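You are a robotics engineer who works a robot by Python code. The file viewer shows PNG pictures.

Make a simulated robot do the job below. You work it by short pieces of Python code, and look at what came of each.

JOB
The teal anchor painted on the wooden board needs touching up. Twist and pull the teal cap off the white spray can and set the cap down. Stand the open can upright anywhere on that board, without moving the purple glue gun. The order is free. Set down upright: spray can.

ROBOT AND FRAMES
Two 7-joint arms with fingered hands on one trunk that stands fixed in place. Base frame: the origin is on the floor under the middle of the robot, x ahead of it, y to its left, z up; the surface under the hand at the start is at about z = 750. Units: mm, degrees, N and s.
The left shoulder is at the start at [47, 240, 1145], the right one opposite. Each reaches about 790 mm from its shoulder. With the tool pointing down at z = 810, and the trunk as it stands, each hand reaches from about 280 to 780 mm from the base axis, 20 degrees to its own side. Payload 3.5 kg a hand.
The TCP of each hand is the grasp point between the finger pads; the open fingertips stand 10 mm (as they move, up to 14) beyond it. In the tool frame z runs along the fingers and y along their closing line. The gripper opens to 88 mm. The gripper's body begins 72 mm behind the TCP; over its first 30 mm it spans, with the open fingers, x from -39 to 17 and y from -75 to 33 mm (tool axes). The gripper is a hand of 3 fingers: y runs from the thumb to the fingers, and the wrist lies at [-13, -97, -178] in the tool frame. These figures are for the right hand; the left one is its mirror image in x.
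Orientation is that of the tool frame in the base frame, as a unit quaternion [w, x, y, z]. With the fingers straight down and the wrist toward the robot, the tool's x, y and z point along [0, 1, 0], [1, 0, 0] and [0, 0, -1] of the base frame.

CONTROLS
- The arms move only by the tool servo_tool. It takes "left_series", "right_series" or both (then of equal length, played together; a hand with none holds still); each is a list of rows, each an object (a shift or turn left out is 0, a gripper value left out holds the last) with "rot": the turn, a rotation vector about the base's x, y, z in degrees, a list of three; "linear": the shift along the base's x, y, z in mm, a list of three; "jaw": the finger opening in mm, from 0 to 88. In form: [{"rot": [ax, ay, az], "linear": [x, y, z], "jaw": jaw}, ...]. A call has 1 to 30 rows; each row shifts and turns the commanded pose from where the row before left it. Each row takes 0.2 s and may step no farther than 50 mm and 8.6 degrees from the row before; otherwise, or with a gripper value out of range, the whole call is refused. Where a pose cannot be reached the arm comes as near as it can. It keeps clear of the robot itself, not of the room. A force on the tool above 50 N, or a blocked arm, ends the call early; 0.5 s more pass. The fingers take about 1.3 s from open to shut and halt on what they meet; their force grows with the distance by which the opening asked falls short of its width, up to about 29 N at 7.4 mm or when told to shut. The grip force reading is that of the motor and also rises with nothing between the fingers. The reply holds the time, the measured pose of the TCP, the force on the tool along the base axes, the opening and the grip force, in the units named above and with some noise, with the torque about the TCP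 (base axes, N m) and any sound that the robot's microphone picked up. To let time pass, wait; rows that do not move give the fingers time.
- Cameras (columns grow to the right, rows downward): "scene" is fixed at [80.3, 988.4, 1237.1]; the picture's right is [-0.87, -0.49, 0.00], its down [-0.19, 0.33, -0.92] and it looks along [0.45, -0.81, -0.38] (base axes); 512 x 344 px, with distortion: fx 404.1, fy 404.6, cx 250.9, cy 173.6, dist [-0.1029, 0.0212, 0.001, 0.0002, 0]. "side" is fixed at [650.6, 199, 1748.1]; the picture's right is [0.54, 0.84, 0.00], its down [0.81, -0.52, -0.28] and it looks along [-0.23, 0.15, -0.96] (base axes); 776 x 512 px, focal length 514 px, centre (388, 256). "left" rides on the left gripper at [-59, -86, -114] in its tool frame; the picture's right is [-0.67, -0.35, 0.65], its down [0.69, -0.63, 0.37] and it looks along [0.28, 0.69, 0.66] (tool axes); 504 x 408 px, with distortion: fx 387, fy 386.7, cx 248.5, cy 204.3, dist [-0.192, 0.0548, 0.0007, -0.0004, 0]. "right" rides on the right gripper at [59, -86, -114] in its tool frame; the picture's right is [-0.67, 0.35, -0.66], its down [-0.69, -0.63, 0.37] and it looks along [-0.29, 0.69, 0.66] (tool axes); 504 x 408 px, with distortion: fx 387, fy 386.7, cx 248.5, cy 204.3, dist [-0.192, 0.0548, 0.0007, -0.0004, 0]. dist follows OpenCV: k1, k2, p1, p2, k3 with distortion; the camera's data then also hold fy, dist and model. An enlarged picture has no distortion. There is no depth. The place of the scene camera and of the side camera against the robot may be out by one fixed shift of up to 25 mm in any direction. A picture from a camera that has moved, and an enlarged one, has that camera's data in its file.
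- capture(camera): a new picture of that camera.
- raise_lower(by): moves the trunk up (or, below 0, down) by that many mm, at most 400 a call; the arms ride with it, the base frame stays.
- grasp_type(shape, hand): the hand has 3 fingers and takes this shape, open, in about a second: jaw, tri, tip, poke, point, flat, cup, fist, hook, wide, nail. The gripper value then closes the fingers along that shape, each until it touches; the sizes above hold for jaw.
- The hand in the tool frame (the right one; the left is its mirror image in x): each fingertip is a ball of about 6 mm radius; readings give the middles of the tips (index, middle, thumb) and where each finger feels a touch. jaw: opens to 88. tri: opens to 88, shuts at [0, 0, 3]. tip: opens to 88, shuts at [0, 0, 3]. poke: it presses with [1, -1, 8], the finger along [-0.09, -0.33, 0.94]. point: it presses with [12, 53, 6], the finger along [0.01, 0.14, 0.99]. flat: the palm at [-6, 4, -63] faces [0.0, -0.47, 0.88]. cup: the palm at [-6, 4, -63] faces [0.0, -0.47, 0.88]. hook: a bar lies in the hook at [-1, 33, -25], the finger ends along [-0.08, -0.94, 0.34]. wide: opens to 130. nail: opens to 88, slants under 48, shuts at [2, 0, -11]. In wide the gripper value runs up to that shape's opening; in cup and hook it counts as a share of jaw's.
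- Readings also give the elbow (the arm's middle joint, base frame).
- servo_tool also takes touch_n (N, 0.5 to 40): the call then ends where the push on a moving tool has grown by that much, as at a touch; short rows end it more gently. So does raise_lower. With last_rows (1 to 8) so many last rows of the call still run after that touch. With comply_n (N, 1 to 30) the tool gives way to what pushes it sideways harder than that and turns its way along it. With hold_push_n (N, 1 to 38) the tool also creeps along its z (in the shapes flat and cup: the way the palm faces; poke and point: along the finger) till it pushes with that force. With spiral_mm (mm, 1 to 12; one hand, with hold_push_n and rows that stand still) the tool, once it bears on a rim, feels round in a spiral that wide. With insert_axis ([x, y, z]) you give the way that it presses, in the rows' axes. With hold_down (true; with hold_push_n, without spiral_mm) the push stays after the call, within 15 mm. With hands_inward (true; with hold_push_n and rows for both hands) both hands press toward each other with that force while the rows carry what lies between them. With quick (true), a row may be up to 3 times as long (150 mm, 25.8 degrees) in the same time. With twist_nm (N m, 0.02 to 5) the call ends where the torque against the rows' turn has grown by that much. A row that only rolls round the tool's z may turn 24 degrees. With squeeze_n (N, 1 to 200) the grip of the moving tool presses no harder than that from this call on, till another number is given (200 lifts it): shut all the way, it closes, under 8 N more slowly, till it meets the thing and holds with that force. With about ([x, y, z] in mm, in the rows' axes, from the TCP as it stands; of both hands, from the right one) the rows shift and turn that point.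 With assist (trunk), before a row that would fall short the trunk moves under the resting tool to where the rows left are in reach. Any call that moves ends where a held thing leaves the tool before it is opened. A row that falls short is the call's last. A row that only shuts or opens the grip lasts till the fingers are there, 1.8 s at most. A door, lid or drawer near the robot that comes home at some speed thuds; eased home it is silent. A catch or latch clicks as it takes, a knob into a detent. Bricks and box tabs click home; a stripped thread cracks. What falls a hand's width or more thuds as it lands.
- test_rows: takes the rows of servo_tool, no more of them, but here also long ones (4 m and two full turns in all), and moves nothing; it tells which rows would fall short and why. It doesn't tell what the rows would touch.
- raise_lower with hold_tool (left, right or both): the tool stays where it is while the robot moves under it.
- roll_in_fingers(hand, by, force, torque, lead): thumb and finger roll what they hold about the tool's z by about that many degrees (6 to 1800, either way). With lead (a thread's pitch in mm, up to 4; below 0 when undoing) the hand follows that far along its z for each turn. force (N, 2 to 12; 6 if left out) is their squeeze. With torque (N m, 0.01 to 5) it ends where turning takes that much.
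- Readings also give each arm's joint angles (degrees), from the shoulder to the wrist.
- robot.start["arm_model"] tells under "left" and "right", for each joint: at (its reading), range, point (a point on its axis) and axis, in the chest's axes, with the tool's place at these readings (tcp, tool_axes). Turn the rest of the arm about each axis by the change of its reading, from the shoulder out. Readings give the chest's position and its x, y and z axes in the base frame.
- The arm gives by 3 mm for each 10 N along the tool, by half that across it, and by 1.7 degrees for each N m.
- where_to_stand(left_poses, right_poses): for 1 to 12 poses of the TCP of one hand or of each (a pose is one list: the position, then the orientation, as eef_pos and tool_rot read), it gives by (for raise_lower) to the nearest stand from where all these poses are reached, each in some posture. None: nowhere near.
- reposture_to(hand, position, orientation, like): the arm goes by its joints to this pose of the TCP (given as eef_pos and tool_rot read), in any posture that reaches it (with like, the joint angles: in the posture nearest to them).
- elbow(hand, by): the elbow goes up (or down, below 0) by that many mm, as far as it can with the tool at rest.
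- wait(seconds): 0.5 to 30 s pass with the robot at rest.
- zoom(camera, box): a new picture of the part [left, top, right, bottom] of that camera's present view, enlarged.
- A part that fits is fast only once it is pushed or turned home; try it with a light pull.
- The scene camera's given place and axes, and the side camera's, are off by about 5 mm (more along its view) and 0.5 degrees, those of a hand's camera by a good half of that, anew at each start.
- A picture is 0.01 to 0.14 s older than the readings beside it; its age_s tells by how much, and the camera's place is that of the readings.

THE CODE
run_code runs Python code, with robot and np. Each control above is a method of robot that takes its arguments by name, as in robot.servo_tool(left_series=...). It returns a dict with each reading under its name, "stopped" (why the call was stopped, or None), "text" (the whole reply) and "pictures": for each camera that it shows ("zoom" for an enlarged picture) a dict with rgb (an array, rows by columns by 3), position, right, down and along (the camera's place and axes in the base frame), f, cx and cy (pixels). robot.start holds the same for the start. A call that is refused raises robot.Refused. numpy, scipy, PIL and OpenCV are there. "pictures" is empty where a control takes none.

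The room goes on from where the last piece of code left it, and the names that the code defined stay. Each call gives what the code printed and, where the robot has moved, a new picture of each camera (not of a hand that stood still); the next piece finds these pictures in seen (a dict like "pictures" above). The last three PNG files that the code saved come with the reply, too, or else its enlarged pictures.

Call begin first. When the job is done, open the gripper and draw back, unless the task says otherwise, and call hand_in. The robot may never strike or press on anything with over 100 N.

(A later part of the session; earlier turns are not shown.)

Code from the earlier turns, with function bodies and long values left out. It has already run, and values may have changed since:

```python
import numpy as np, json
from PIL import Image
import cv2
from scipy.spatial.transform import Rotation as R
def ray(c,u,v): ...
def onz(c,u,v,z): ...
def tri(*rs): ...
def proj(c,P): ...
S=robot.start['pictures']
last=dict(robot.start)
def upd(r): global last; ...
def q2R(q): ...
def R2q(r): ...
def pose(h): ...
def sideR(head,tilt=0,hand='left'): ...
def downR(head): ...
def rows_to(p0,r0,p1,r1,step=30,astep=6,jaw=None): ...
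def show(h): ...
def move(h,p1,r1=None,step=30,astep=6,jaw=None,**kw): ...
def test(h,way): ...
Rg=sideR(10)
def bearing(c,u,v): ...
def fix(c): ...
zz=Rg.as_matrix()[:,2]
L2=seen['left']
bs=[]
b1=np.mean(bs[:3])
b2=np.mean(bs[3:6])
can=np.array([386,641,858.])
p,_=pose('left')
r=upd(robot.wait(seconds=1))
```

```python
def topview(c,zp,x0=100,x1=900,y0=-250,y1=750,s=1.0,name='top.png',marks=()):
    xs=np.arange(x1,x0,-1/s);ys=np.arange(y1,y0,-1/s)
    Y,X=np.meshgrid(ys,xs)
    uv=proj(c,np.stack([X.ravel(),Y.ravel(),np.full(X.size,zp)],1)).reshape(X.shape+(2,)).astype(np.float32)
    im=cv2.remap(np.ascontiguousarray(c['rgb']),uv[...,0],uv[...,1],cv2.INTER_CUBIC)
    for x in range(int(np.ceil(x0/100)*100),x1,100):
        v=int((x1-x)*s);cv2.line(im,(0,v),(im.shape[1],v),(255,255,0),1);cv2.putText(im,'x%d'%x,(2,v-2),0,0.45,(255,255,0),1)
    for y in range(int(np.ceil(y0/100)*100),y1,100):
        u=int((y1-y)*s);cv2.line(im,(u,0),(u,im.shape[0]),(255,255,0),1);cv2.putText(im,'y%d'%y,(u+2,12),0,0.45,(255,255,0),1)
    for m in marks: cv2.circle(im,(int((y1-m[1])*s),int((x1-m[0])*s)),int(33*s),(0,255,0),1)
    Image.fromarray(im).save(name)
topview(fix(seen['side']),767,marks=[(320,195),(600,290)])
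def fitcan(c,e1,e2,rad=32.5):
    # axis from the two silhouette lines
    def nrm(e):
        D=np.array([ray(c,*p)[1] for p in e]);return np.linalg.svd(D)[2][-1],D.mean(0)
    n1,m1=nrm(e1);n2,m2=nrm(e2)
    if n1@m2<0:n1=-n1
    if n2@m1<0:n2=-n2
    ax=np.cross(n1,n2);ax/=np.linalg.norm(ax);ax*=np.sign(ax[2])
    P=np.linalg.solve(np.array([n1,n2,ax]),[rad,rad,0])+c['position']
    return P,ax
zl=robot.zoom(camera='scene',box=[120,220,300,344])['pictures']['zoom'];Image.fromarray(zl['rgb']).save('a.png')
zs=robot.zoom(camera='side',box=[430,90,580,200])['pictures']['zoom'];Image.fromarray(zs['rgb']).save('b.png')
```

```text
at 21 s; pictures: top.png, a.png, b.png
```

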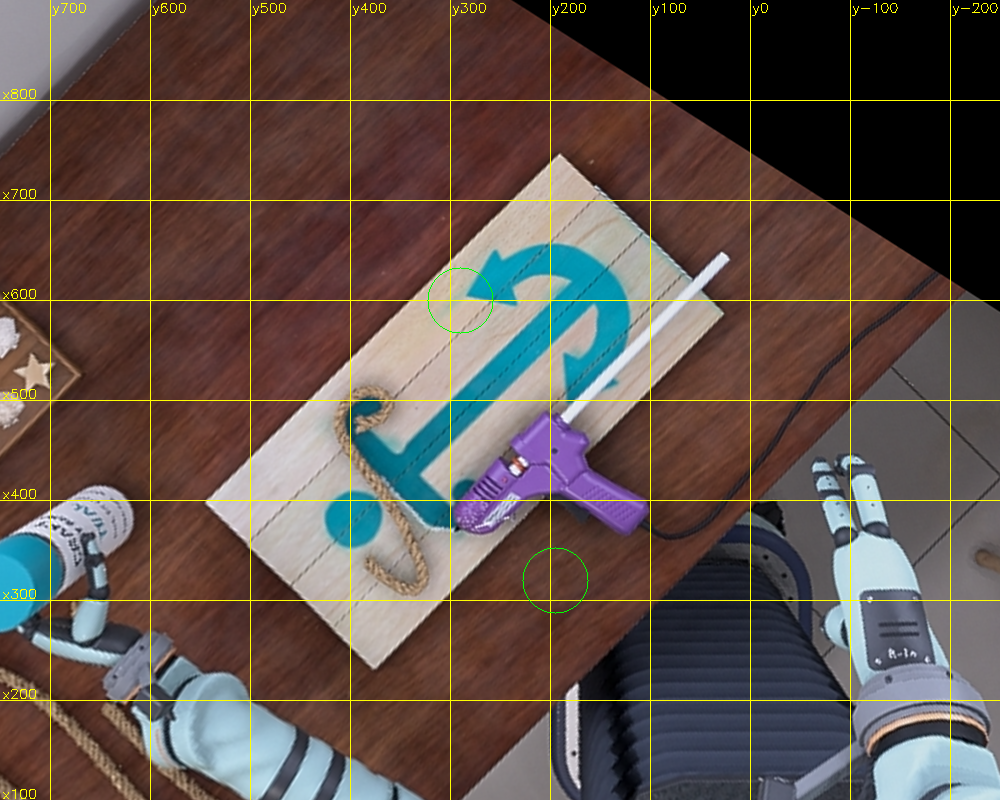

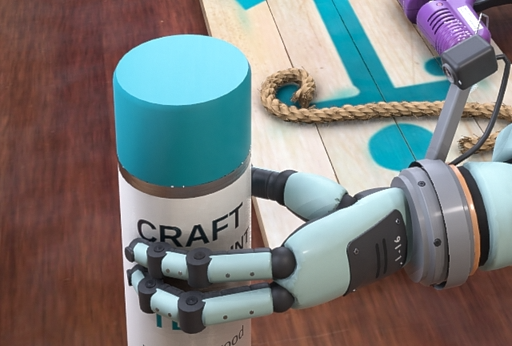

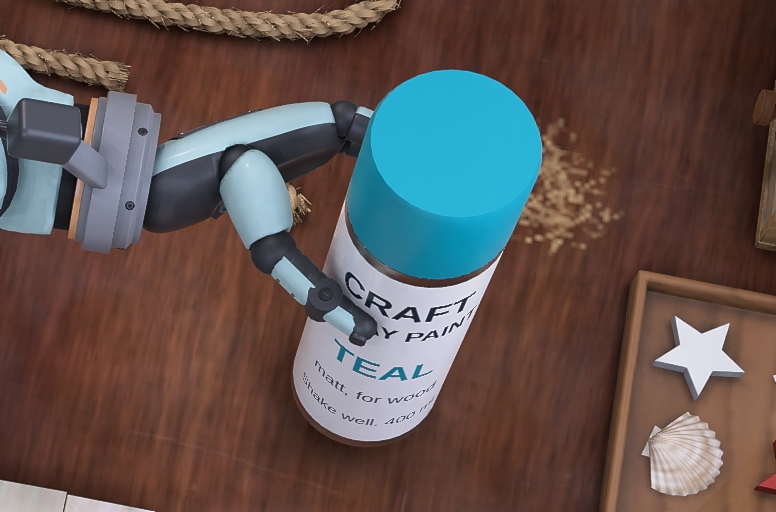

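```python
AM=robot.start['arm_model']
def fk(h,q):
    m=AM[h];Rm=np.eye(3);t=np.zeros(3);pts=[]
    for i in range(7):
        p=np.array(m['point'][i]);a=np.array(m['axis'][i]);a=a/np.linalg.norm(a)
        pts.append(Rm@p+t)
        Ri=R.from_rotvec(a*np.radians(q[i]-m['at'][i])).as_matrix()
        t=t+Rm@(p-Ri@p);Rm=Rm@Ri
    C=np.array(last['chest axes']).T;c=np.array(last['chest position'])
    return C@(Rm@np.array(m['tcp'])+t)+c,R.from_matrix(C@Rm@np.array(m['tool_axes']).T),np.array([C@p+c for p in pts])
print(fk('left',last['left_joint angles'])[0],last['left_eef_pos'])
from scipy.optimize import least_squares
def ik(h,p,r,q0):
    lo,hi=np.array(AM[h]['range']).T
    def f(q):
        a,b,_=fk(h,q);return np.r_[a-p,200*(b*r.inv()).as_rotvec(),0.01*(q-q0)]
    s=least_squares(f,np.clip(q0,lo+.1,hi-.1),bounds=(lo,hi));return s.x,np.linalg.norm(s.fun[:6]),fk(h,s.x)[2]
p,_=pose('left')
for tgt,hd in [((305,205),-50),((305,205),-70),((305,205),-90),((520,290),-40),((520,290),-60)]:
    print('---',tgt,hd)
    Rt=sideR(hd)
    test('left',[([p[0],p[1],980],Rg),([440,420,980],sideR((hd+10)/2)),([*tgt,980],Rt),([*tgt,860],Rt)])
    q,e,pts=ik('left',np.array([*tgt,860.]),Rt,np.array([0,40,0,100,0,0,60.]));print(q,e,pts[3],pts[5])
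for tgt,zc in [((305,205),922),((520,290),940)]:
    for hd in (0,20,40,60,80,100):
        print(tgt,hd,end=' ')
        p0,r0=pose('right')
        rows=rows_to(p0,r0,[*tgt,zc+90],downR(hd),1e4,170)+[{'linear':[0,0,-90]}]
        print(robot.test_rows(right_series=rows)['text'].split('\n')[0])
print(robot.where_to_stand(left_poses=[[520,290,876]+R2q(sideR(-40))],right_poses=[[520,290,zc]+R2q(downR(hd)) for zc in (940,1010) for hd in (20,70)])['text'])
```

```text
[386.8 640.4 887. ] [388.7, 643.7, 883.4]
--- (305, 205) -50
left hand would fall short: row 3, 4 (row 3: joint 4 at its end (1 is at the shoulder); short by 124.0 mm and 15.0 degrees; another posture of the arm reaches the last pose; with assist the robot looks for a place from which the rows are in reach)
left fingertips at the last pose, as now bent (base frame): [[335.0, 224.0, 866.0], [336.0, 225.0, 851.0], [282.0, 180.0, 860.0]]
[-36.7  24.6 -13.9 126.9  18.1  14.8  76.8] 0.0013777294217214122 [-148.3  344.5  937.5] [116.5 279.  847.3]
--- (305, 205) -70
left hand would fall short: row 3 (row 3: joint 4 at its end (1 is at the shoulder); short by 12.0 mm and 2.0 degrees; another posture of the arm reaches the last pose; with assist the robot looks for a place from which the rows are in reach)
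left fingertips at the last pose, as now bent (base frame): [[340.0, 213.0, 866.0], [341.0, 213.0, 851.0], [276.0, 189.0, 860.0]]
[-26.5  50.4 -20.1 122.1  17.2  25.1  88.3] 0.0014000484156035354 [-73.3 459.7 976.3] [153.2 339.  847.3]
--- (305, 205) -90
every row is in reach
left fingertips at the last pose, as now bent (base frame): [[342.0, 201.0, 866.0], [343.0, 201.0, 851.0], [273.0, 201.0, 860.0]]
[-11.   67.  -32.1 114.2   4.9  40.3 102.4] 0.002677173229949986 [  13.3  510.4 1015.6] [208.2 382.8 847.3]
--- (520, 290) -40
every row is in reach
left fingertips at the last pose, as now bent (base frame): [[546.0, 314.0, 866.0], [547.0, 314.0, 851.0], [502.0, 261.0, 860.0]]
[ -0.9  18.3   1.1 102.7  24.9  -4.1  85.5] 0.0014031008596959943 [ 34.4 334.5 857.3] [321.5 330.1 847.3]
--- (520, 290) -60
every row is in reach
left fingertips at the last pose, as now bent (base frame): [[553.0, 304.0, 866.0], [554.0, 304.0, 851.0], [494.0, 269.0, 860.0]]
[  7.   49.9 -20.9  93.1  25.   18.1 102.1] 0.003235982410263207 [ 83.5 461.2 940.6] [347.2 395.6 847.3]
(305, 205) 0 right hand would fall short: row 1 (row 1: the arm would meet the robot's body; short by 23.0 mm and 0.0 degrees; another posture of the arm reaches the last pose; with assist the robot looks for a place from which the rows are in reach)
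(305, 205) 20 every row is in reach
(305, 205) 40 every row is in reach
(305, 205) 60 every row is in reach
(305, 205) 80 every row is in reach
(305, 205) 100 right hand would fall short: row 1, 2 (row 1: joint 7 at its end (1 is at the shoulder); short by 32.0 mm and 11.0 degrees; another posture of the arm reaches the last pose; with assist the robot looks for a place from which the rows are in reach)
(520, 290) 0 right hand would fall short: row 1, 2 (row 1: the arm would meet the robot's body; short by 87.0 mm and 0.0 degrees; no clear posture reaches the last pose from here; with assist the robot looks for a place from which the rows are in reach)
(520, 290) 20 right hand would fall short: row 1, 2 (row 1: the arm would meet the robot's body; short by 62.0 mm and 4.0 degrees; no clear posture reaches the last pose from here; it does with the tool turned by [27.0, -13.0, 0.0] degrees about the base axes; with assist the robot looks for a place from which the rows are in reach)
(520, 290) 40 right hand would fall short: row 1, 2 (row 1: the arm would meet the robot's body; short by 44.0 mm and 6.0 degrees; no clear posture reaches the last pose from here; it does with the tool turned by [30.0, -3.0, 0.0] degrees about the base axes; with assist the robot looks for a place from which the rows are in reach)
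(520, 290) 60 right hand would fall short: row 1, 2 (row 1: joint 7 at its end (1 is at the shoulder); short by 41.0 mm and 8.0 degrees; no clear posture reaches the last pose from here; it does with the tool turned by [26.0, -15.0, 0.0] degrees about the base axes; with assist the robot looks for a place from which the rows are in reach)
(520, 290) 80 right hand would fall short: row 1, 2 (row 1: joint 7 at its end (1 is at the shoulder); short by 88.0 mm and 24.0 degrees; no clear posture reaches the last pose from here; it does with the tool turned by [17.0, -25.0, 0.0] degrees about the base axes; with assist the robot looks for a place from which the rows are in reach)
(520, 290) 100 right hand would fall short: row 1, 2 (row 1: joint 7 at its end (1 is at the shoulder); short by 125.0 mm and 42.0 degrees; no clear posture reaches the last pose from here; with assist the robot looks for a place from which the rows are in reach)
by: None
at 21 s; pictures: scene, side
```

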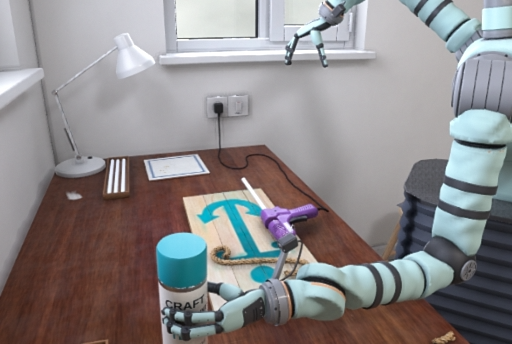

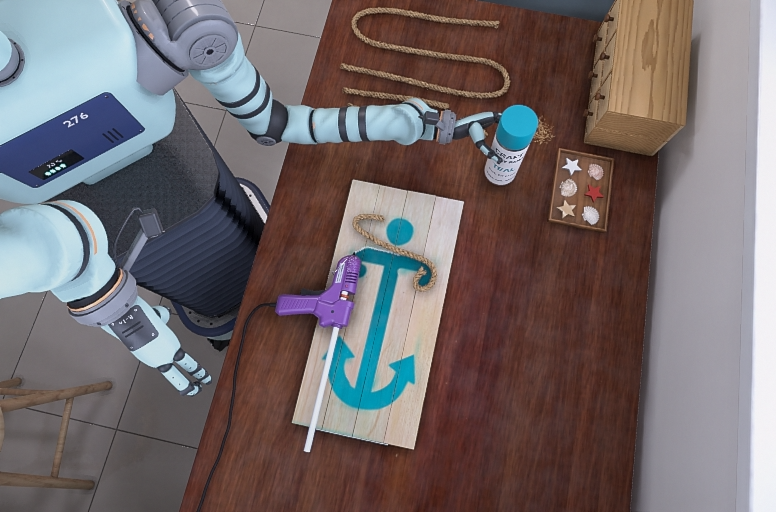

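```python
p,_=pose('left')
Rt=sideR(-85)
way=[([p[0],p[1],970],Rg),([430,450,970],sideR(-35)),([350,290,970],sideR(-75)),([305,205,970],Rt),([305,205,858],Rt)]
test('left',way)
for w in way[:2]:
    r=move('left',*w,step=18,astep=4)
    if r['stopped']:break
print(last['left_touch'])
```

```text
every row is in reach
left fingertips at the last pose, as now bent (base frame): [[342.0, 204.0, 864.0], [343.0, 204.0, 849.0], [273.0, 198.0, 858.0]]
left p [388.4 642.7 971.2] z [0.985, 0.173, -0.001] y [-0.173, 0.985, 0.002] F [-0.1, 0.1, -2.9] T [0.03, 0.0, 0.06] w 52.7 g 28.6 q [15.6, 3.4, 65.3, 113.1, 35.9, -38.0, 72.4] elb [106.2, 280.4, 847.0]
left p [431.6 451.3 967.6] z [0.82, -0.572, -0.001] y [0.572, 0.82, -0.003] F [0.3, -0.4, -3.7] T [0.02, 0.04, 0.01] w 51.5 g 28.4 q [-12.7, 23.6, 31.9, 119.2, 79.3, -29.0, 61.3] elb [-32.7, 376.0, 885.4]
[[-3.1, 32.7, 3.4], [9.7, 32.8, 3.5], [1.4, -31.2, -0.3]]
at 26 s; pictures: scene, left, side
```

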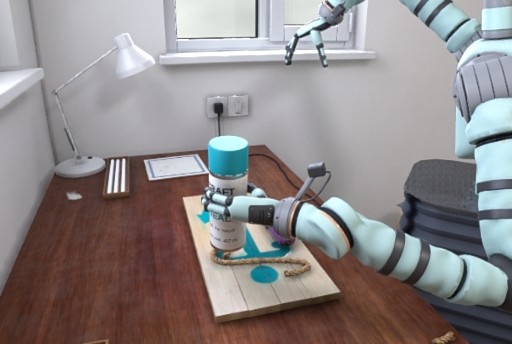

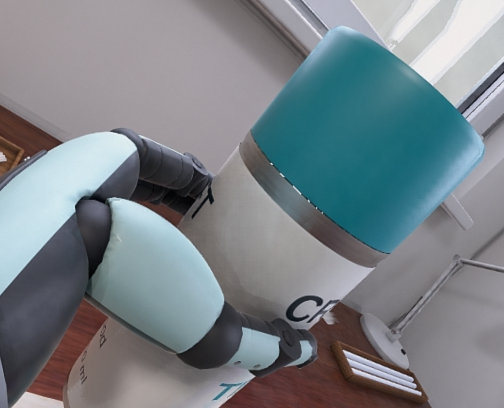

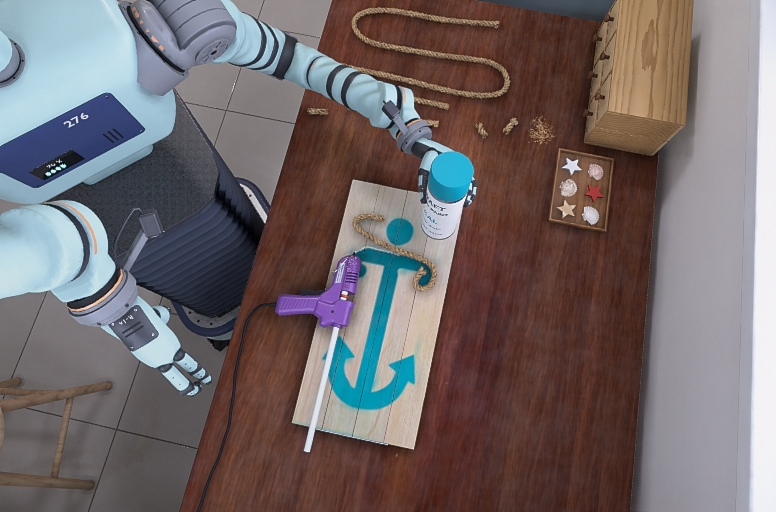

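```python
def tealmask(im):
    hsv=cv2.cvtColor(np.ascontiguousarray(im),cv2.COLOR_RGB2HSV)
    m=((hsv[...,0]>84)&(hsv[...,0]<104)&(hsv[...,1]>110)&(hsv[...,2]>40)).astype(np.uint8)
    return m
def drawcan(c,P,ax,name,up=87,down=109,rad=32.7,scale=2,rings=None):
    im=cv2.resize(np.ascontiguousarray(c['rgb']),None,fx=scale,fy=scale,interpolation=cv2.INTER_CUBIC)
    a=np.cross(ax,[1,0,0]);a/=np.linalg.norm(a);b=np.cross(ax,a);t=np.linspace(0,2*np.pi,90)
    for h_ in (rings or (up,up-45,0,-down)):
        for u,v in proj(c,P+h_*ax+rad*(np.outer(np.cos(t),a)+np.outer(np.sin(t),b))):
            if abs(u)<3000 and abs(v)<3000: cv2.circle(im,(int((u+.5)*scale),int((v+.5)*scale)),1,(255,0,0),-1)
    Image.fromarray(im).save(name)
L=robot.capture(camera='left')['pictures']['left']
Image.fromarray(L['rgb']).resize((1008,816),Image.LANCZOS).save('l1.png')
zl=robot.zoom(camera='scene',box=[140,125,340,265])['pictures']['zoom'];Image.fromarray(zl['rgb']).save('a.png')
zs=robot.zoom(camera='side',box=[370,135,530,250])['pictures']['zoom'];Image.fromarray(zs['rgb']).save('b.png')
```

```text
at 26 s; pictures: l1.png, a.png, b.png
```

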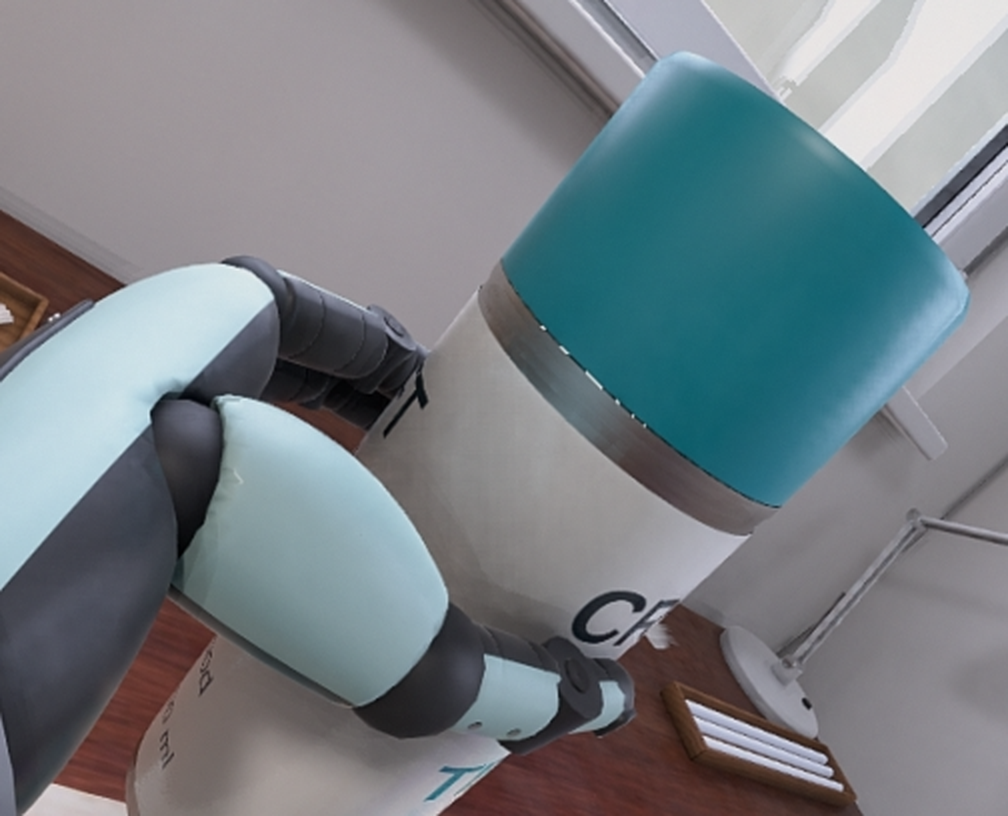

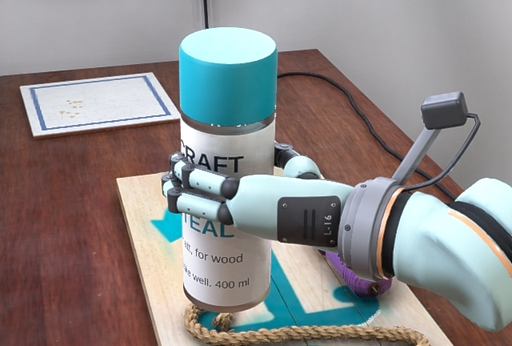

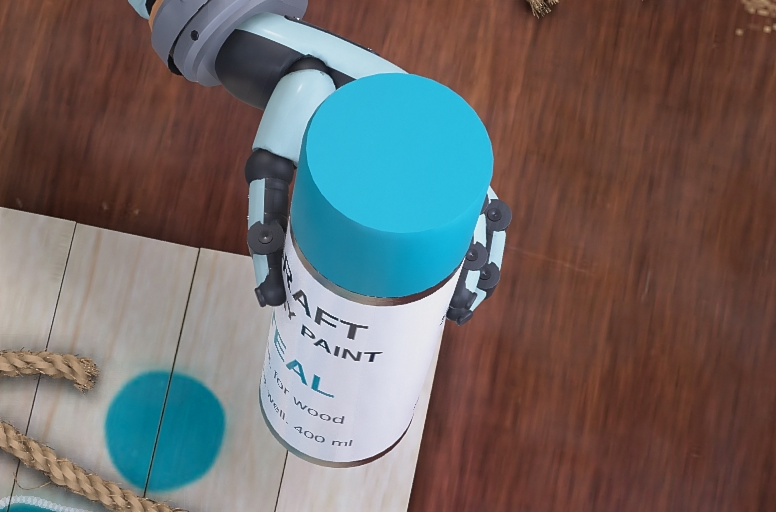

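```python
def h2(ps): return [((u+.5)/2-.5,(v+.5)/2-.5) for u,v in ps]
def intool(h,P,ax):
    p,r_=pose(h);Pt=r_.inv().apply(P-p);at=r_.inv().apply(ax)
    Pt=Pt-at*Pt[0]/at[0]
    return Pt,at
P,ax=fitcan(L,h2([(479,289),(428,352),(358,451),(213,640),(165,708)]),h2([(750,535),(683,600),(622,658),(508,755),(445,810)]),32.7)
print(P,np.degrees(ax),intool('left',P,ax)[0],np.degrees(intool('left',P,ax)[1]))
top,e=tri(ray(fix(zs),400,153),ray(fix(zl),228,46));print(top,e)
bot,e=tri(ray(fix(zs),338,397),ray(fix(zl),227,287));print(bot,e)
d=top-bot;print(np.linalg.norm(d),np.degrees(d/np.linalg.norm(d)),intool('left',top,d/np.linalg.norm(d))[0])
```

```text
[ 425.5  460.2 1034.6] [-3.9  3.7 57. ] [ 0.   2.8 -3.8] [-57.    0.6  -5.3]
[ 420.3  461.6 1050.3] [0.4458379132212897, 0.4458379132212324]
[434.2 449.  854.8] [0.36474378783036177, 0.3647437878304384]
196.36694263197452 [-4.   3.7 57. ] [ 0.   1.  -7.3]
at 26 s; pictures: none, as the robot has not moved
```

```python
Rt=sideR(-85,5)
for w in [([350,290,970],sideR(-75,4)),([305,205,970],Rt),([305,205,900],Rt)]:
    r=move('left',*w,step=15,astep=4)
    if r['stopped']:break
print(last['left_touch'])
L=robot.capture(camera='left')['pictures']['left']
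Image.fromarray(L['rgb']).resize((1008,816),Image.LANCZOS).save('l1.png')
p,_=pose('left')
def zoomat(cam,P,w,name=None):
    c=fix(S[cam]);u,v=proj(c,P)[0];H,W=c['rgb'].shape[:2];h_=w*H/W
    l=int(np.clip(u-w/2,0,W-w));t=int(np.clip(v-h_/2,0,H-h_))
    zc=robot.zoom(camera=cam,box=[l,t,int(l+w),int(t+h_)])['pictures']['zoom']
    if name:Image.fromarray(zc['rgb']).save(name)
    return fix(zc)
zl=zoomat('scene',p-[0,0,20],200,'a.png');zs=zoomat('side',p-[0,0,20],200,'b.png')
```

```text
left p [350.  288.8 970.1] z [0.257, -0.964, -0.069] y [0.966, 0.258, -0.001] F [-0.7, 0.8, -2.5] T [-0.01, -0.02, 0.03] w 51.8 g 28.8 q [-22.0, 31.5, 23.9, 128.3, 123.9, -51.2, 36.6] elb [-73.5, 406.5, 920.0]
left p [304.1 204.4 970.8] z [0.088, -0.993, -0.084] y [0.996, 0.088, -0.0] F [-0.2, -0.4, -3.4] T [-0.02, 0.01, 0.0] w 51.2 g 28.7 q [-25.8, 29.7, 14.9, 138.7, 118.3, -52.0, 37.4] elb [-92.4, 390.6, 920.5]
left p [305.4 205.1 901.2] z [0.089, -0.993, -0.083] y [0.996, 0.089, 0.001] F [-0.1, 0.7, -4.8] T [-0.02, 0.01, -0.02] w 51.2 g 28.6 q [-25.4, 22.5, 10.4, 127.4, 122.9, -58.0, 23.1] elb [-94.0, 353.7, 901.0]
[[-5.0, 33.1, 2.9], [8.7, 33.4, 3.7], [-0.5, -30.8, 0.7]]
at 32 s; pictures: scene, left, side, l1.png, a.png, b.png
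```

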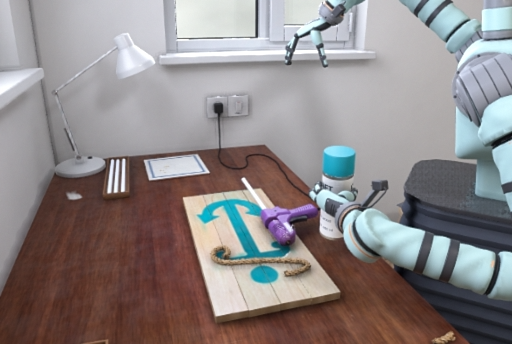

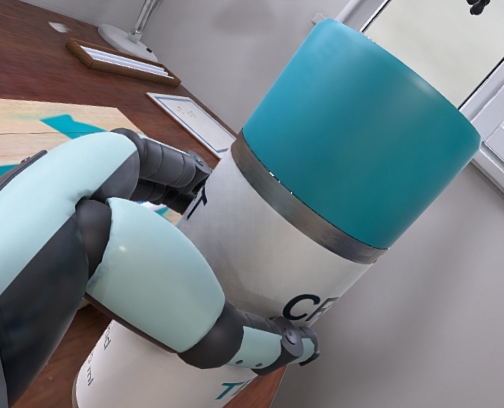

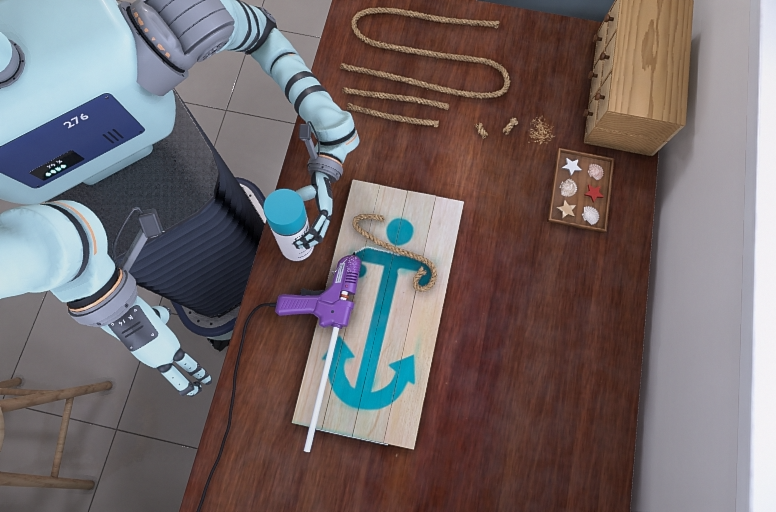

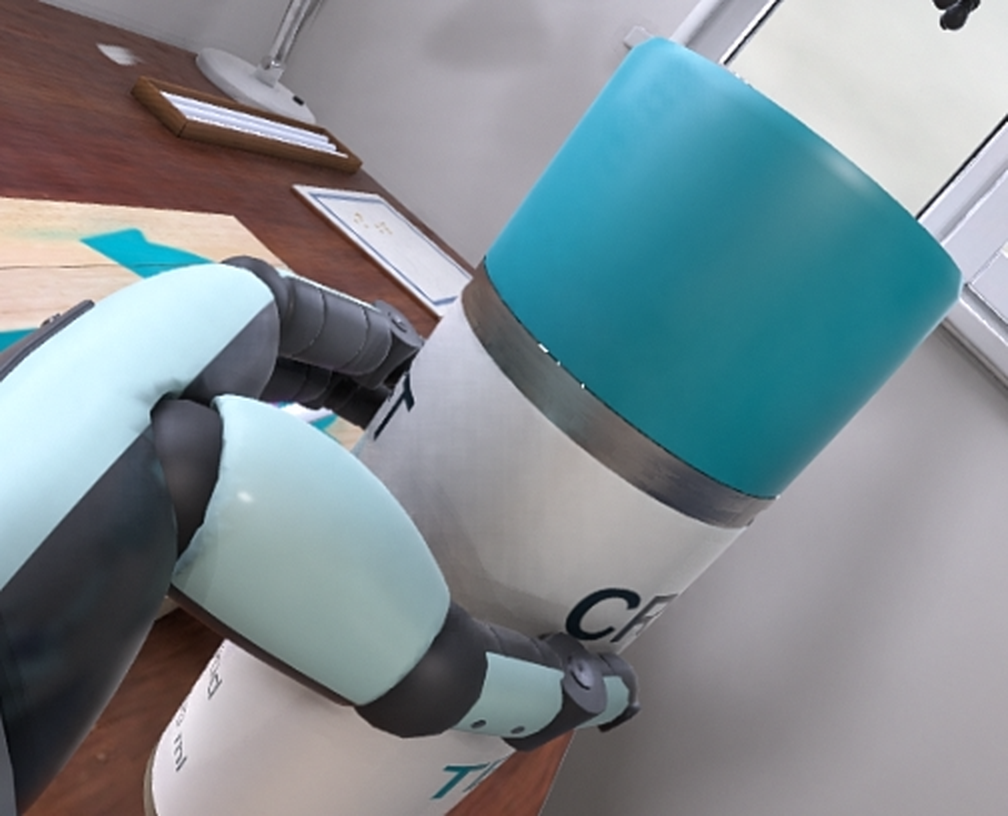

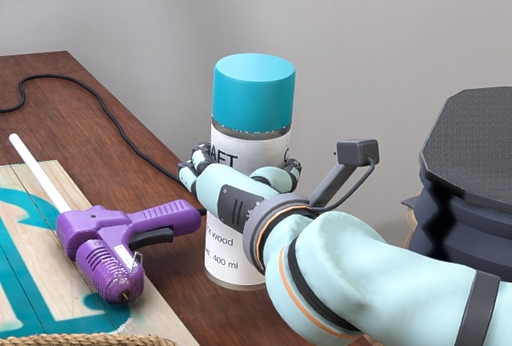

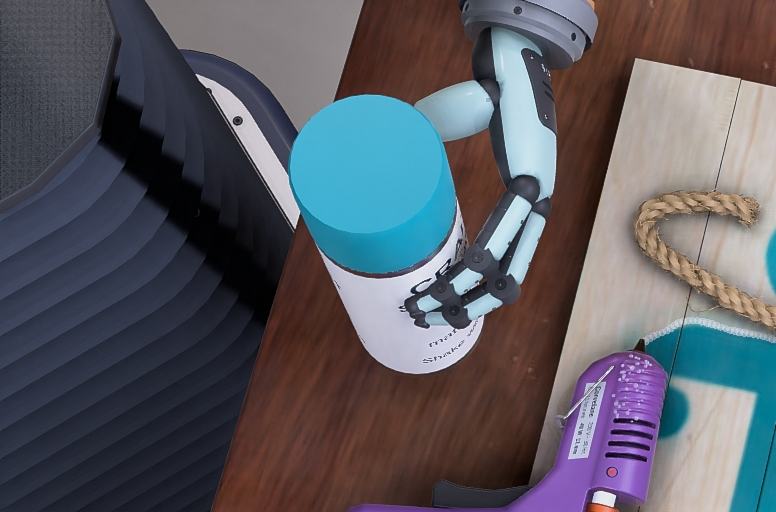

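```python
P,ax=fitcan(L,h2([(461,295),(416,355),(353,449),(220,643),(180,706)]),h2([(748,526),(680,595),(622,654),(510,753),(445,812)]),32.7)
print(P,np.degrees(ax),intool('left',P,ax)[0],np.degrees(intool('left',P,ax)[1]))
top,e=tri(ray(zs,366,163),ray(zl,255,68));print(top,e)
bot,e=tri(ray(zs,420,316),ray(zl,241,271));print(bot,e)
d=top-bot;print(np.linalg.norm(d),np.degrees(d/np.linalg.norm(d)),intool('left',top,d/np.linalg.norm(d))[0])
print(onz(zs,213,510,750),onz(zs,363,0,750))
```

```text
[309.8 214.6 973.6] [-0.1  3.3 57.2] [ 0.   4.9 -4.9] [-56.7   0.3  -8.1]
[306.2 217.7 982.8] [2.267893364585978, 2.267893364585853]
[305.9 205.7 786.6] [2.3034879378900537, 2.303487937890153]
196.53685990714658 [ 0.1  3.5 57.2] [ 0.   1.4 -7.6]
[324.2  62.6 750. ] [113.1 270.  750. ]
at 32 s; pictures: none, as the robot has not moved
```

```python
Rt=sideR(-85,8.6)
r=move('left',[303,203,875],Rt,step=8,astep=2)
r=move('left',[303,203,855],Rt,step=2,touch_n=3.5)
r=upd(robot.wait(seconds=0.6));print(r['text'])
```

```text
left p [303.9 201.8 873.3] z [0.081, -0.984, -0.158] y [0.997, 0.082, -0.001] F [-0.2, 0.7, -4.5] T [-0.04, -0.02, -0.01] w 51.2 g 28.4 q [-25.3, 21.2, 9.3, 125.0, 119.1, -59.7, 20.9] elb [-96.5, 350.8, 900.8]
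STOPPED stopped in row 10 (left hand): the force on the tool changed by as much as was asked; the commanded pose now lies on the row's line, as far along as the tool got
left p [303.  202.9 858. ] z [0.087, -0.985, -0.148] y [0.996, 0.088, 0.003] F [-0.6, -0.2, -1.2] T [-0.03, -0.05, 0.0] w 51.2 g 28.9 q [-25.5, 19.4, 8.9, 121.9, 121.1, -60.8, 17.0] elb [-98.4, 338.5, 898.9]
time_s: 36.6
left_eef_pos: [303.1, 203.1, 858.2]
left_tool_rot: [0.482, 0.512, 0.558, -0.44]
left_wrist_force: [-0.3, -1.3, -1.5]
left_mean force: [-0.13, -0.23, -1.4]
left_wrist_torque: [-0.02, -0.06, -0.04]
left_gripper_width: 51.2
left_finger_force: 29.3
left_shape: jaw
left_fingertips: [[-6.1, 34.7, 2.7], [9.0, 35.8, 4.3], [-1.5, -34.3, 2.6]]
left_touch: [[-5.3, 32.5, 2.5], [8.3, 33.3, 3.0], [-0.6, -30.7, -0.2]]
left_joint angles: [-25.4, 19.5, 8.9, 121.9, 121.1, -60.8, 17.1]
left_elbow: [-97.0, 339.6, 898.6]
right_eef_pos: [467.6, 19.0, 1138.7]
right_tool_rot: [-0.001, 0.707, 0.708, -0.002]
right_wrist_force: [-0.4, -0.2, -1.5]
right_mean force: [0.06, 0.1, 0.24]
right_wrist_torque: [-0.01, -0.02, -0.01]
right_gripper_width: 87.4
right_finger_force: 0.0
right_shape: jaw
right_fingertips: [[5.2, 49.3, 2.1], [-9.4, 49.3, 2.8], [-0.4, -50.3, -0.1]]
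right_joint angles: [132.9, 42.6, -91.1, 104.0, -118.2, 91.2, -116.5]
right_elbow: [307.2, -271.1, 1359.7]
trunk travel left (down, up): [-225.0, 229.0]
chest position: [14.4, 0.4, 1148.2]
chest axes: [[0.99, -0.0001, -0.1412], [0.0, 1.0, -0.0009], [0.1412, 0.0009, 0.99]]
at 37 s; pictures: scene, left, side
```

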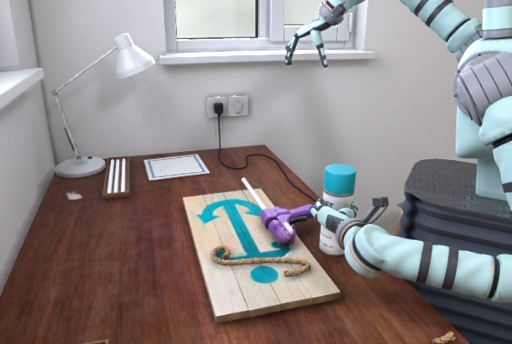

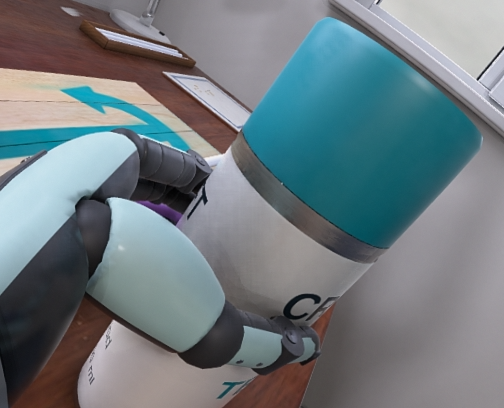

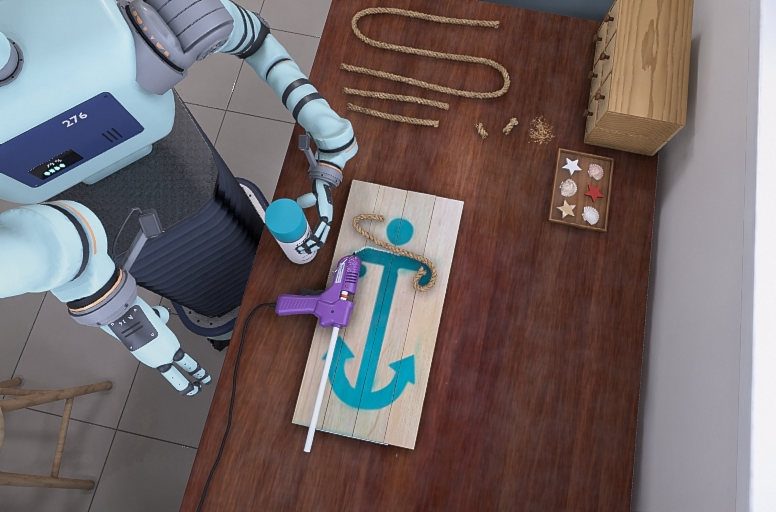

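```python
p,r_=pose('left')
r=upd(robot.servo_tool(left_series=[{'linear':[0,0,-0.7]},{}]))
r=upd(robot.servo_tool(left_series=[{'jaw':j} for j in (56,60,63,66,69,72,76,80,84,88)]+[{},{}]))
show('left')
L=robot.capture(camera='left')['pictures']['left']
Image.fromarray(L['rgb']).resize((1008,816),Image.LANCZOS).save('l1.png')
zl=zoomat('scene',p,200,'a.png');zs=zoomat('side',p,200,'b.png')
```

```text
left p [303.  203.1 857.6] z [0.089, -0.985, -0.148] y [0.996, 0.09, 0.001] F [0.9, -0.8, 0.7] T [0.02, -0.01, 0.01] w 83.0 g 0.1 q [-25.4, 19.5, 8.9, 121.9, 121.1, -60.7, 17.1] elb [-96.2, 340.6, 896.0]
at 40 s; pictures: scene, left, side, l1.png, a.png, b.png
```

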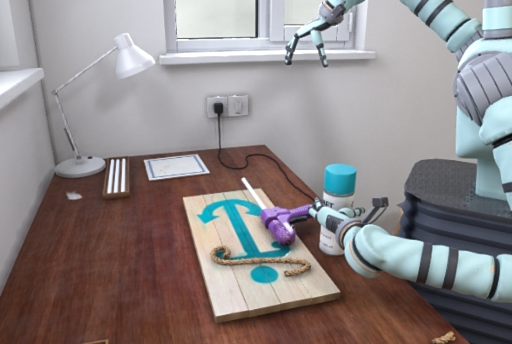

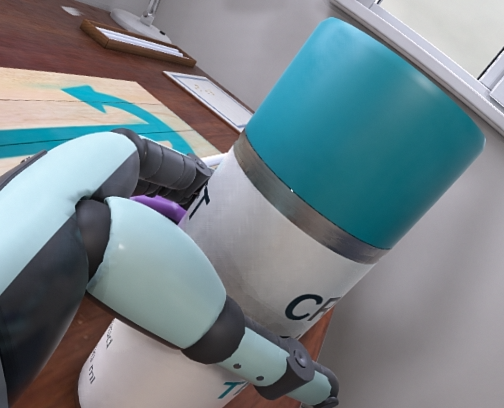

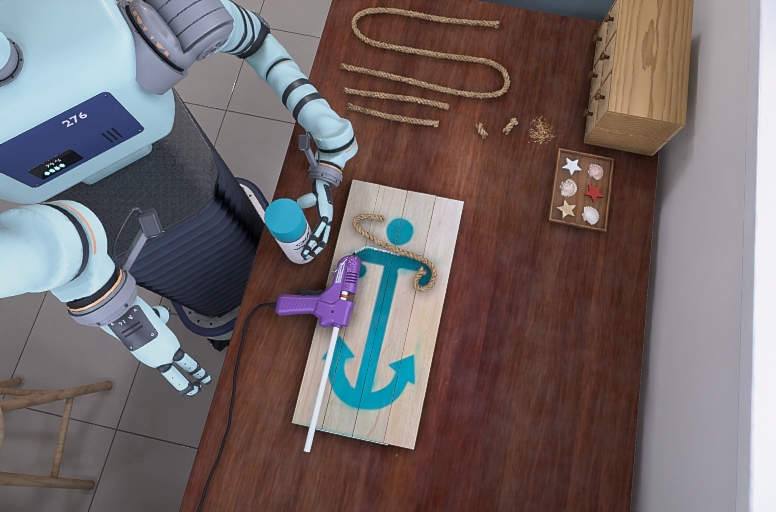

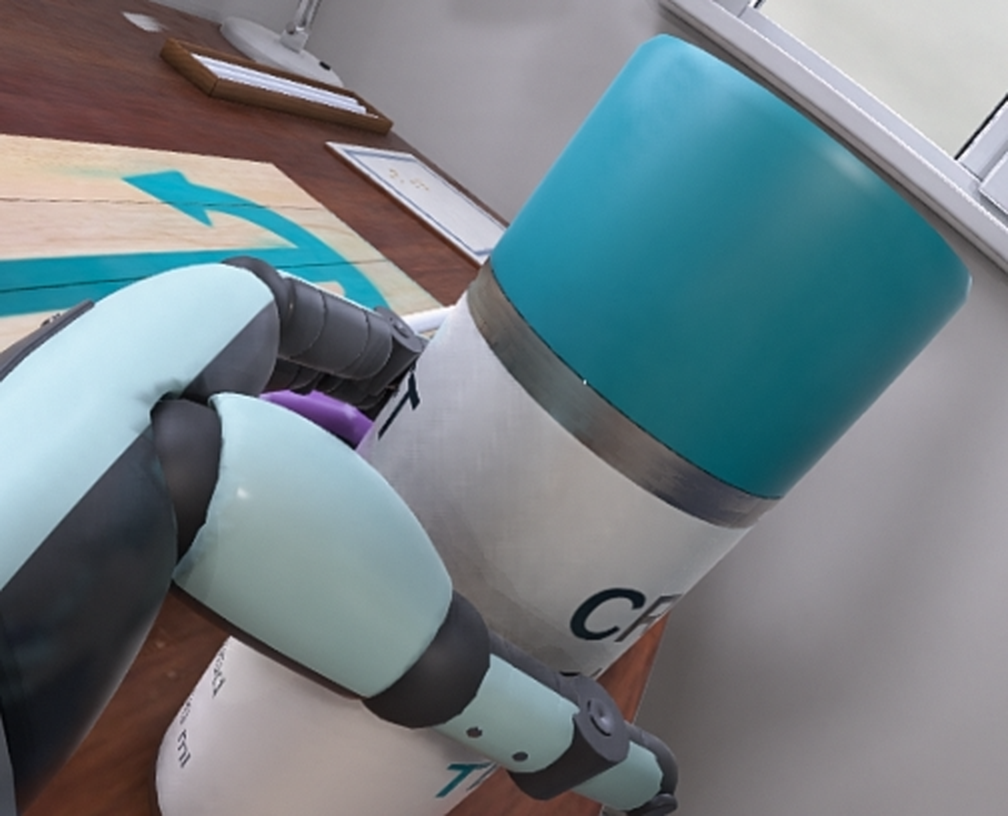

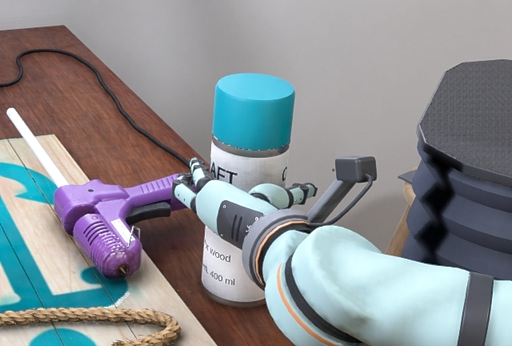

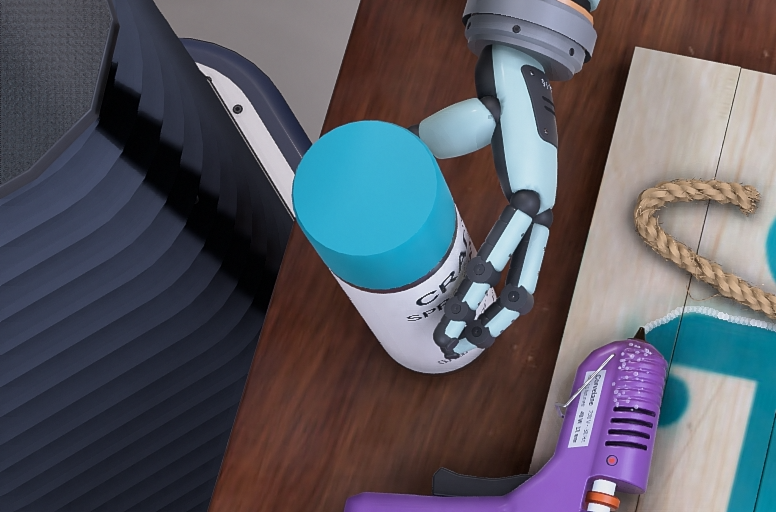

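```python
P,ax=fitcan(L,h2([(467,294),(421,354),(357,449),(228,638),(186,702)]),h2([(753,525),(684,597),(597,679),(497,768),(450,810)]),32.7)
print(P,np.degrees(ax),intool('left',P,ax)[0],np.degrees(intool('left',P,ax)[1]))
top,e=tri(ray(zs,366,187),ray(zl,255,87));print(top,e)
print(last['left_fingertips'])
can=np.array([304.5,208.5,858.])
Rt=sideR(-85,0);zz=Rt.as_matrix()[:,2];yy=Rt.as_matrix()[:,1]
r=move('left',can+8*zz,Rt,step=3,astep=1.5,jaw=88)
r=move('left',can+16*zz+2*yy,Rt,step=2,astep=1.5,touch_n=1.5)
print(r['text'])
zs=zoomat('side',p,200,'b.png')
```

```text
[305.6 208.4 932.1] [ 0.1 -0.2 57.3] [ 0.   2.9 -5.5] [-56.7   0.1  -8.2]
[302.4 210.8 942. ] [2.284770325879091, 2.2847703258790903]
[[-4.6, 49.5, 1.2], [9.1, 49.8, 3.9], [0.0, -50.6, 0.5]]
left p [306.9 201.1 856.4] z [0.081, -0.997, -0.001] y [0.997, 0.081, 0.001] F [0.1, -0.3, -0.1] T [0.01, 0.04, 0.01] w 83.0 g 0.1 q [-23.6, 17.0, 8.4, 116.1, 130.8, -64.2, 13.4] elb [-87.9, 328.7, 889.6]
left p [306.3 194.8 859.1] z [0.091, -0.996, -0.001] y [0.996, 0.091, -0.001] F [0.9, -0.3, -1.0] T [0.0, -0.02, 0.0] w 83.0 g 0.1 q [-23.9, 16.1, 7.4, 117.3, 128.7, -62.8, 13.6] elb [-85.8, 322.4, 883.9]
time_s: 43.7
left_eef_pos: [306.3, 194.8, 859.1]
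left_tool_rot: [0.522, 0.477, 0.523, -0.477]
left_wrist_force: [0.9, -0.3, -1.0]
left_wrist_torque: [0.0, -0.02, 0.0]
left_gripper_width: 83.0
left_finger_force: 0.1
left_shape: jaw
left_fingertips: [[-4.6, 49.5, 1.2], [9.1, 49.8, 3.9], [0.0, -50.6, 0.5]]
left_joint angles: [-23.9, 16.1, 7.4, 117.3, 128.7, -62.8, 13.6]
left_elbow: [-85.8, 322.4, 883.9]
right_eef_pos: [467.6, 18.9, 1138.7]
right_tool_rot: [-0.001, 0.707, 0.708, -0.002]
right_wrist_force: [-1.2, 0.9, 0.1]
right_wrist_torque: [0.0, 0.0, 0.0]
right_gripper_width: 87.4
right_finger_force: 0.0
right_shape: jaw
right_fingertips: [[5.2, 49.3, 2.1], [-9.4, 49.3, 2.8], [-0.4, -50.3, -0.1]]
right_joint angles: [132.9, 42.6, -91.1, 104.0, -118.2, 91.2, -116.5]
right_elbow: [307.2, -271.1, 1359.7]
left joints allow a turn about the tool's z of: [60.0, -150.0]
trunk travel left (down, up): [-225.0, 229.0]
chest position: [13.8, 1.4, 1148.2]
chest axes: [[0.99, -0.0001, -0.1411], [0.0, 1.0, -0.0009], [0.1411, 0.0008, 0.99]]
at 44 s; pictures: scene, left, side, b.png
```

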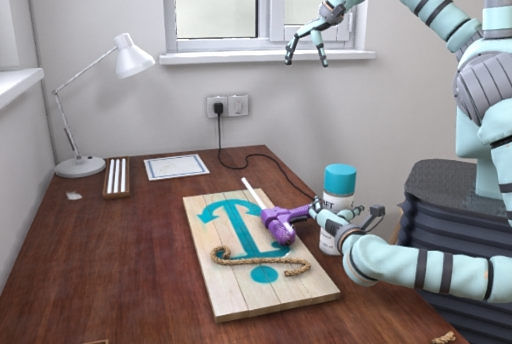

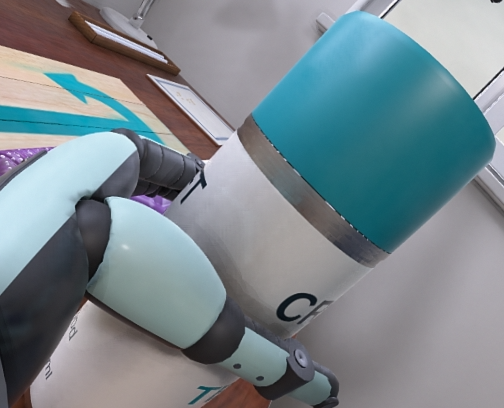

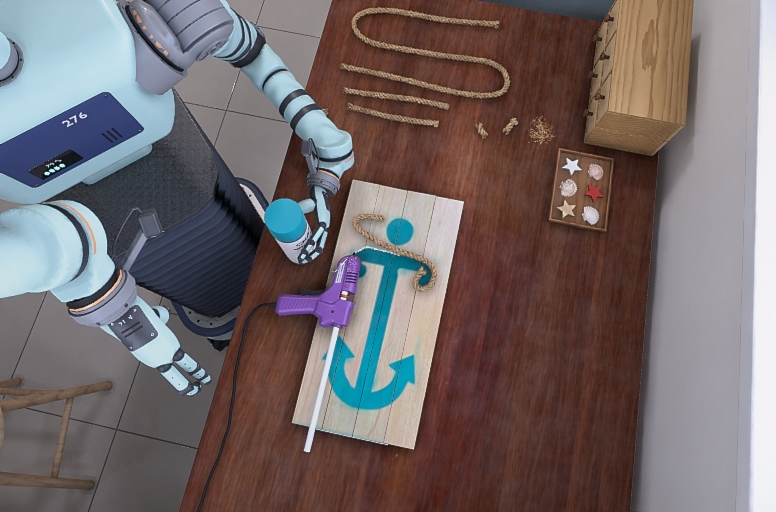

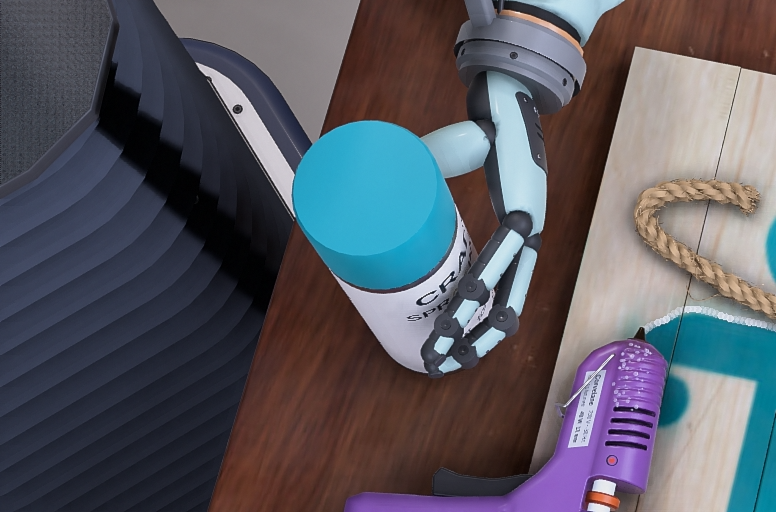

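```python
r=upd(robot.servo_tool(left_series=[{'jaw':74},{},{}]))
r=upd(robot.servo_tool(left_series=[{'jaw':0},{},{},{}],squeeze_n=5))
show('left');print(last['left_fingertips'],r.get('left_touch'))
zs=zoomat('side',p,200,'b.png')
```

```text
left p [306.  194.7 859.1] z [0.091, -0.996, -0.001] y [0.996, 0.091, -0.001] F [-1.1, 0.1, -0.8] T [0.01, 0.01, -0.03] w 57.6 g 4.5 q [-24.0, 16.1, 7.4, 117.3, 128.8, -62.8, 13.6] elb [-90.1, 322.0, 890.0]
[[-4.8, 30.5, 3.6], [9.3, 29.9, 3.4], [0.2, -37.8, 3.1]] [[-5.5, 31.4, -13.3], [9.2, 25.5, 1.5], [-1.9, -33.7, -17.8]]
at 47 s; pictures: scene, left, side, b.png
```

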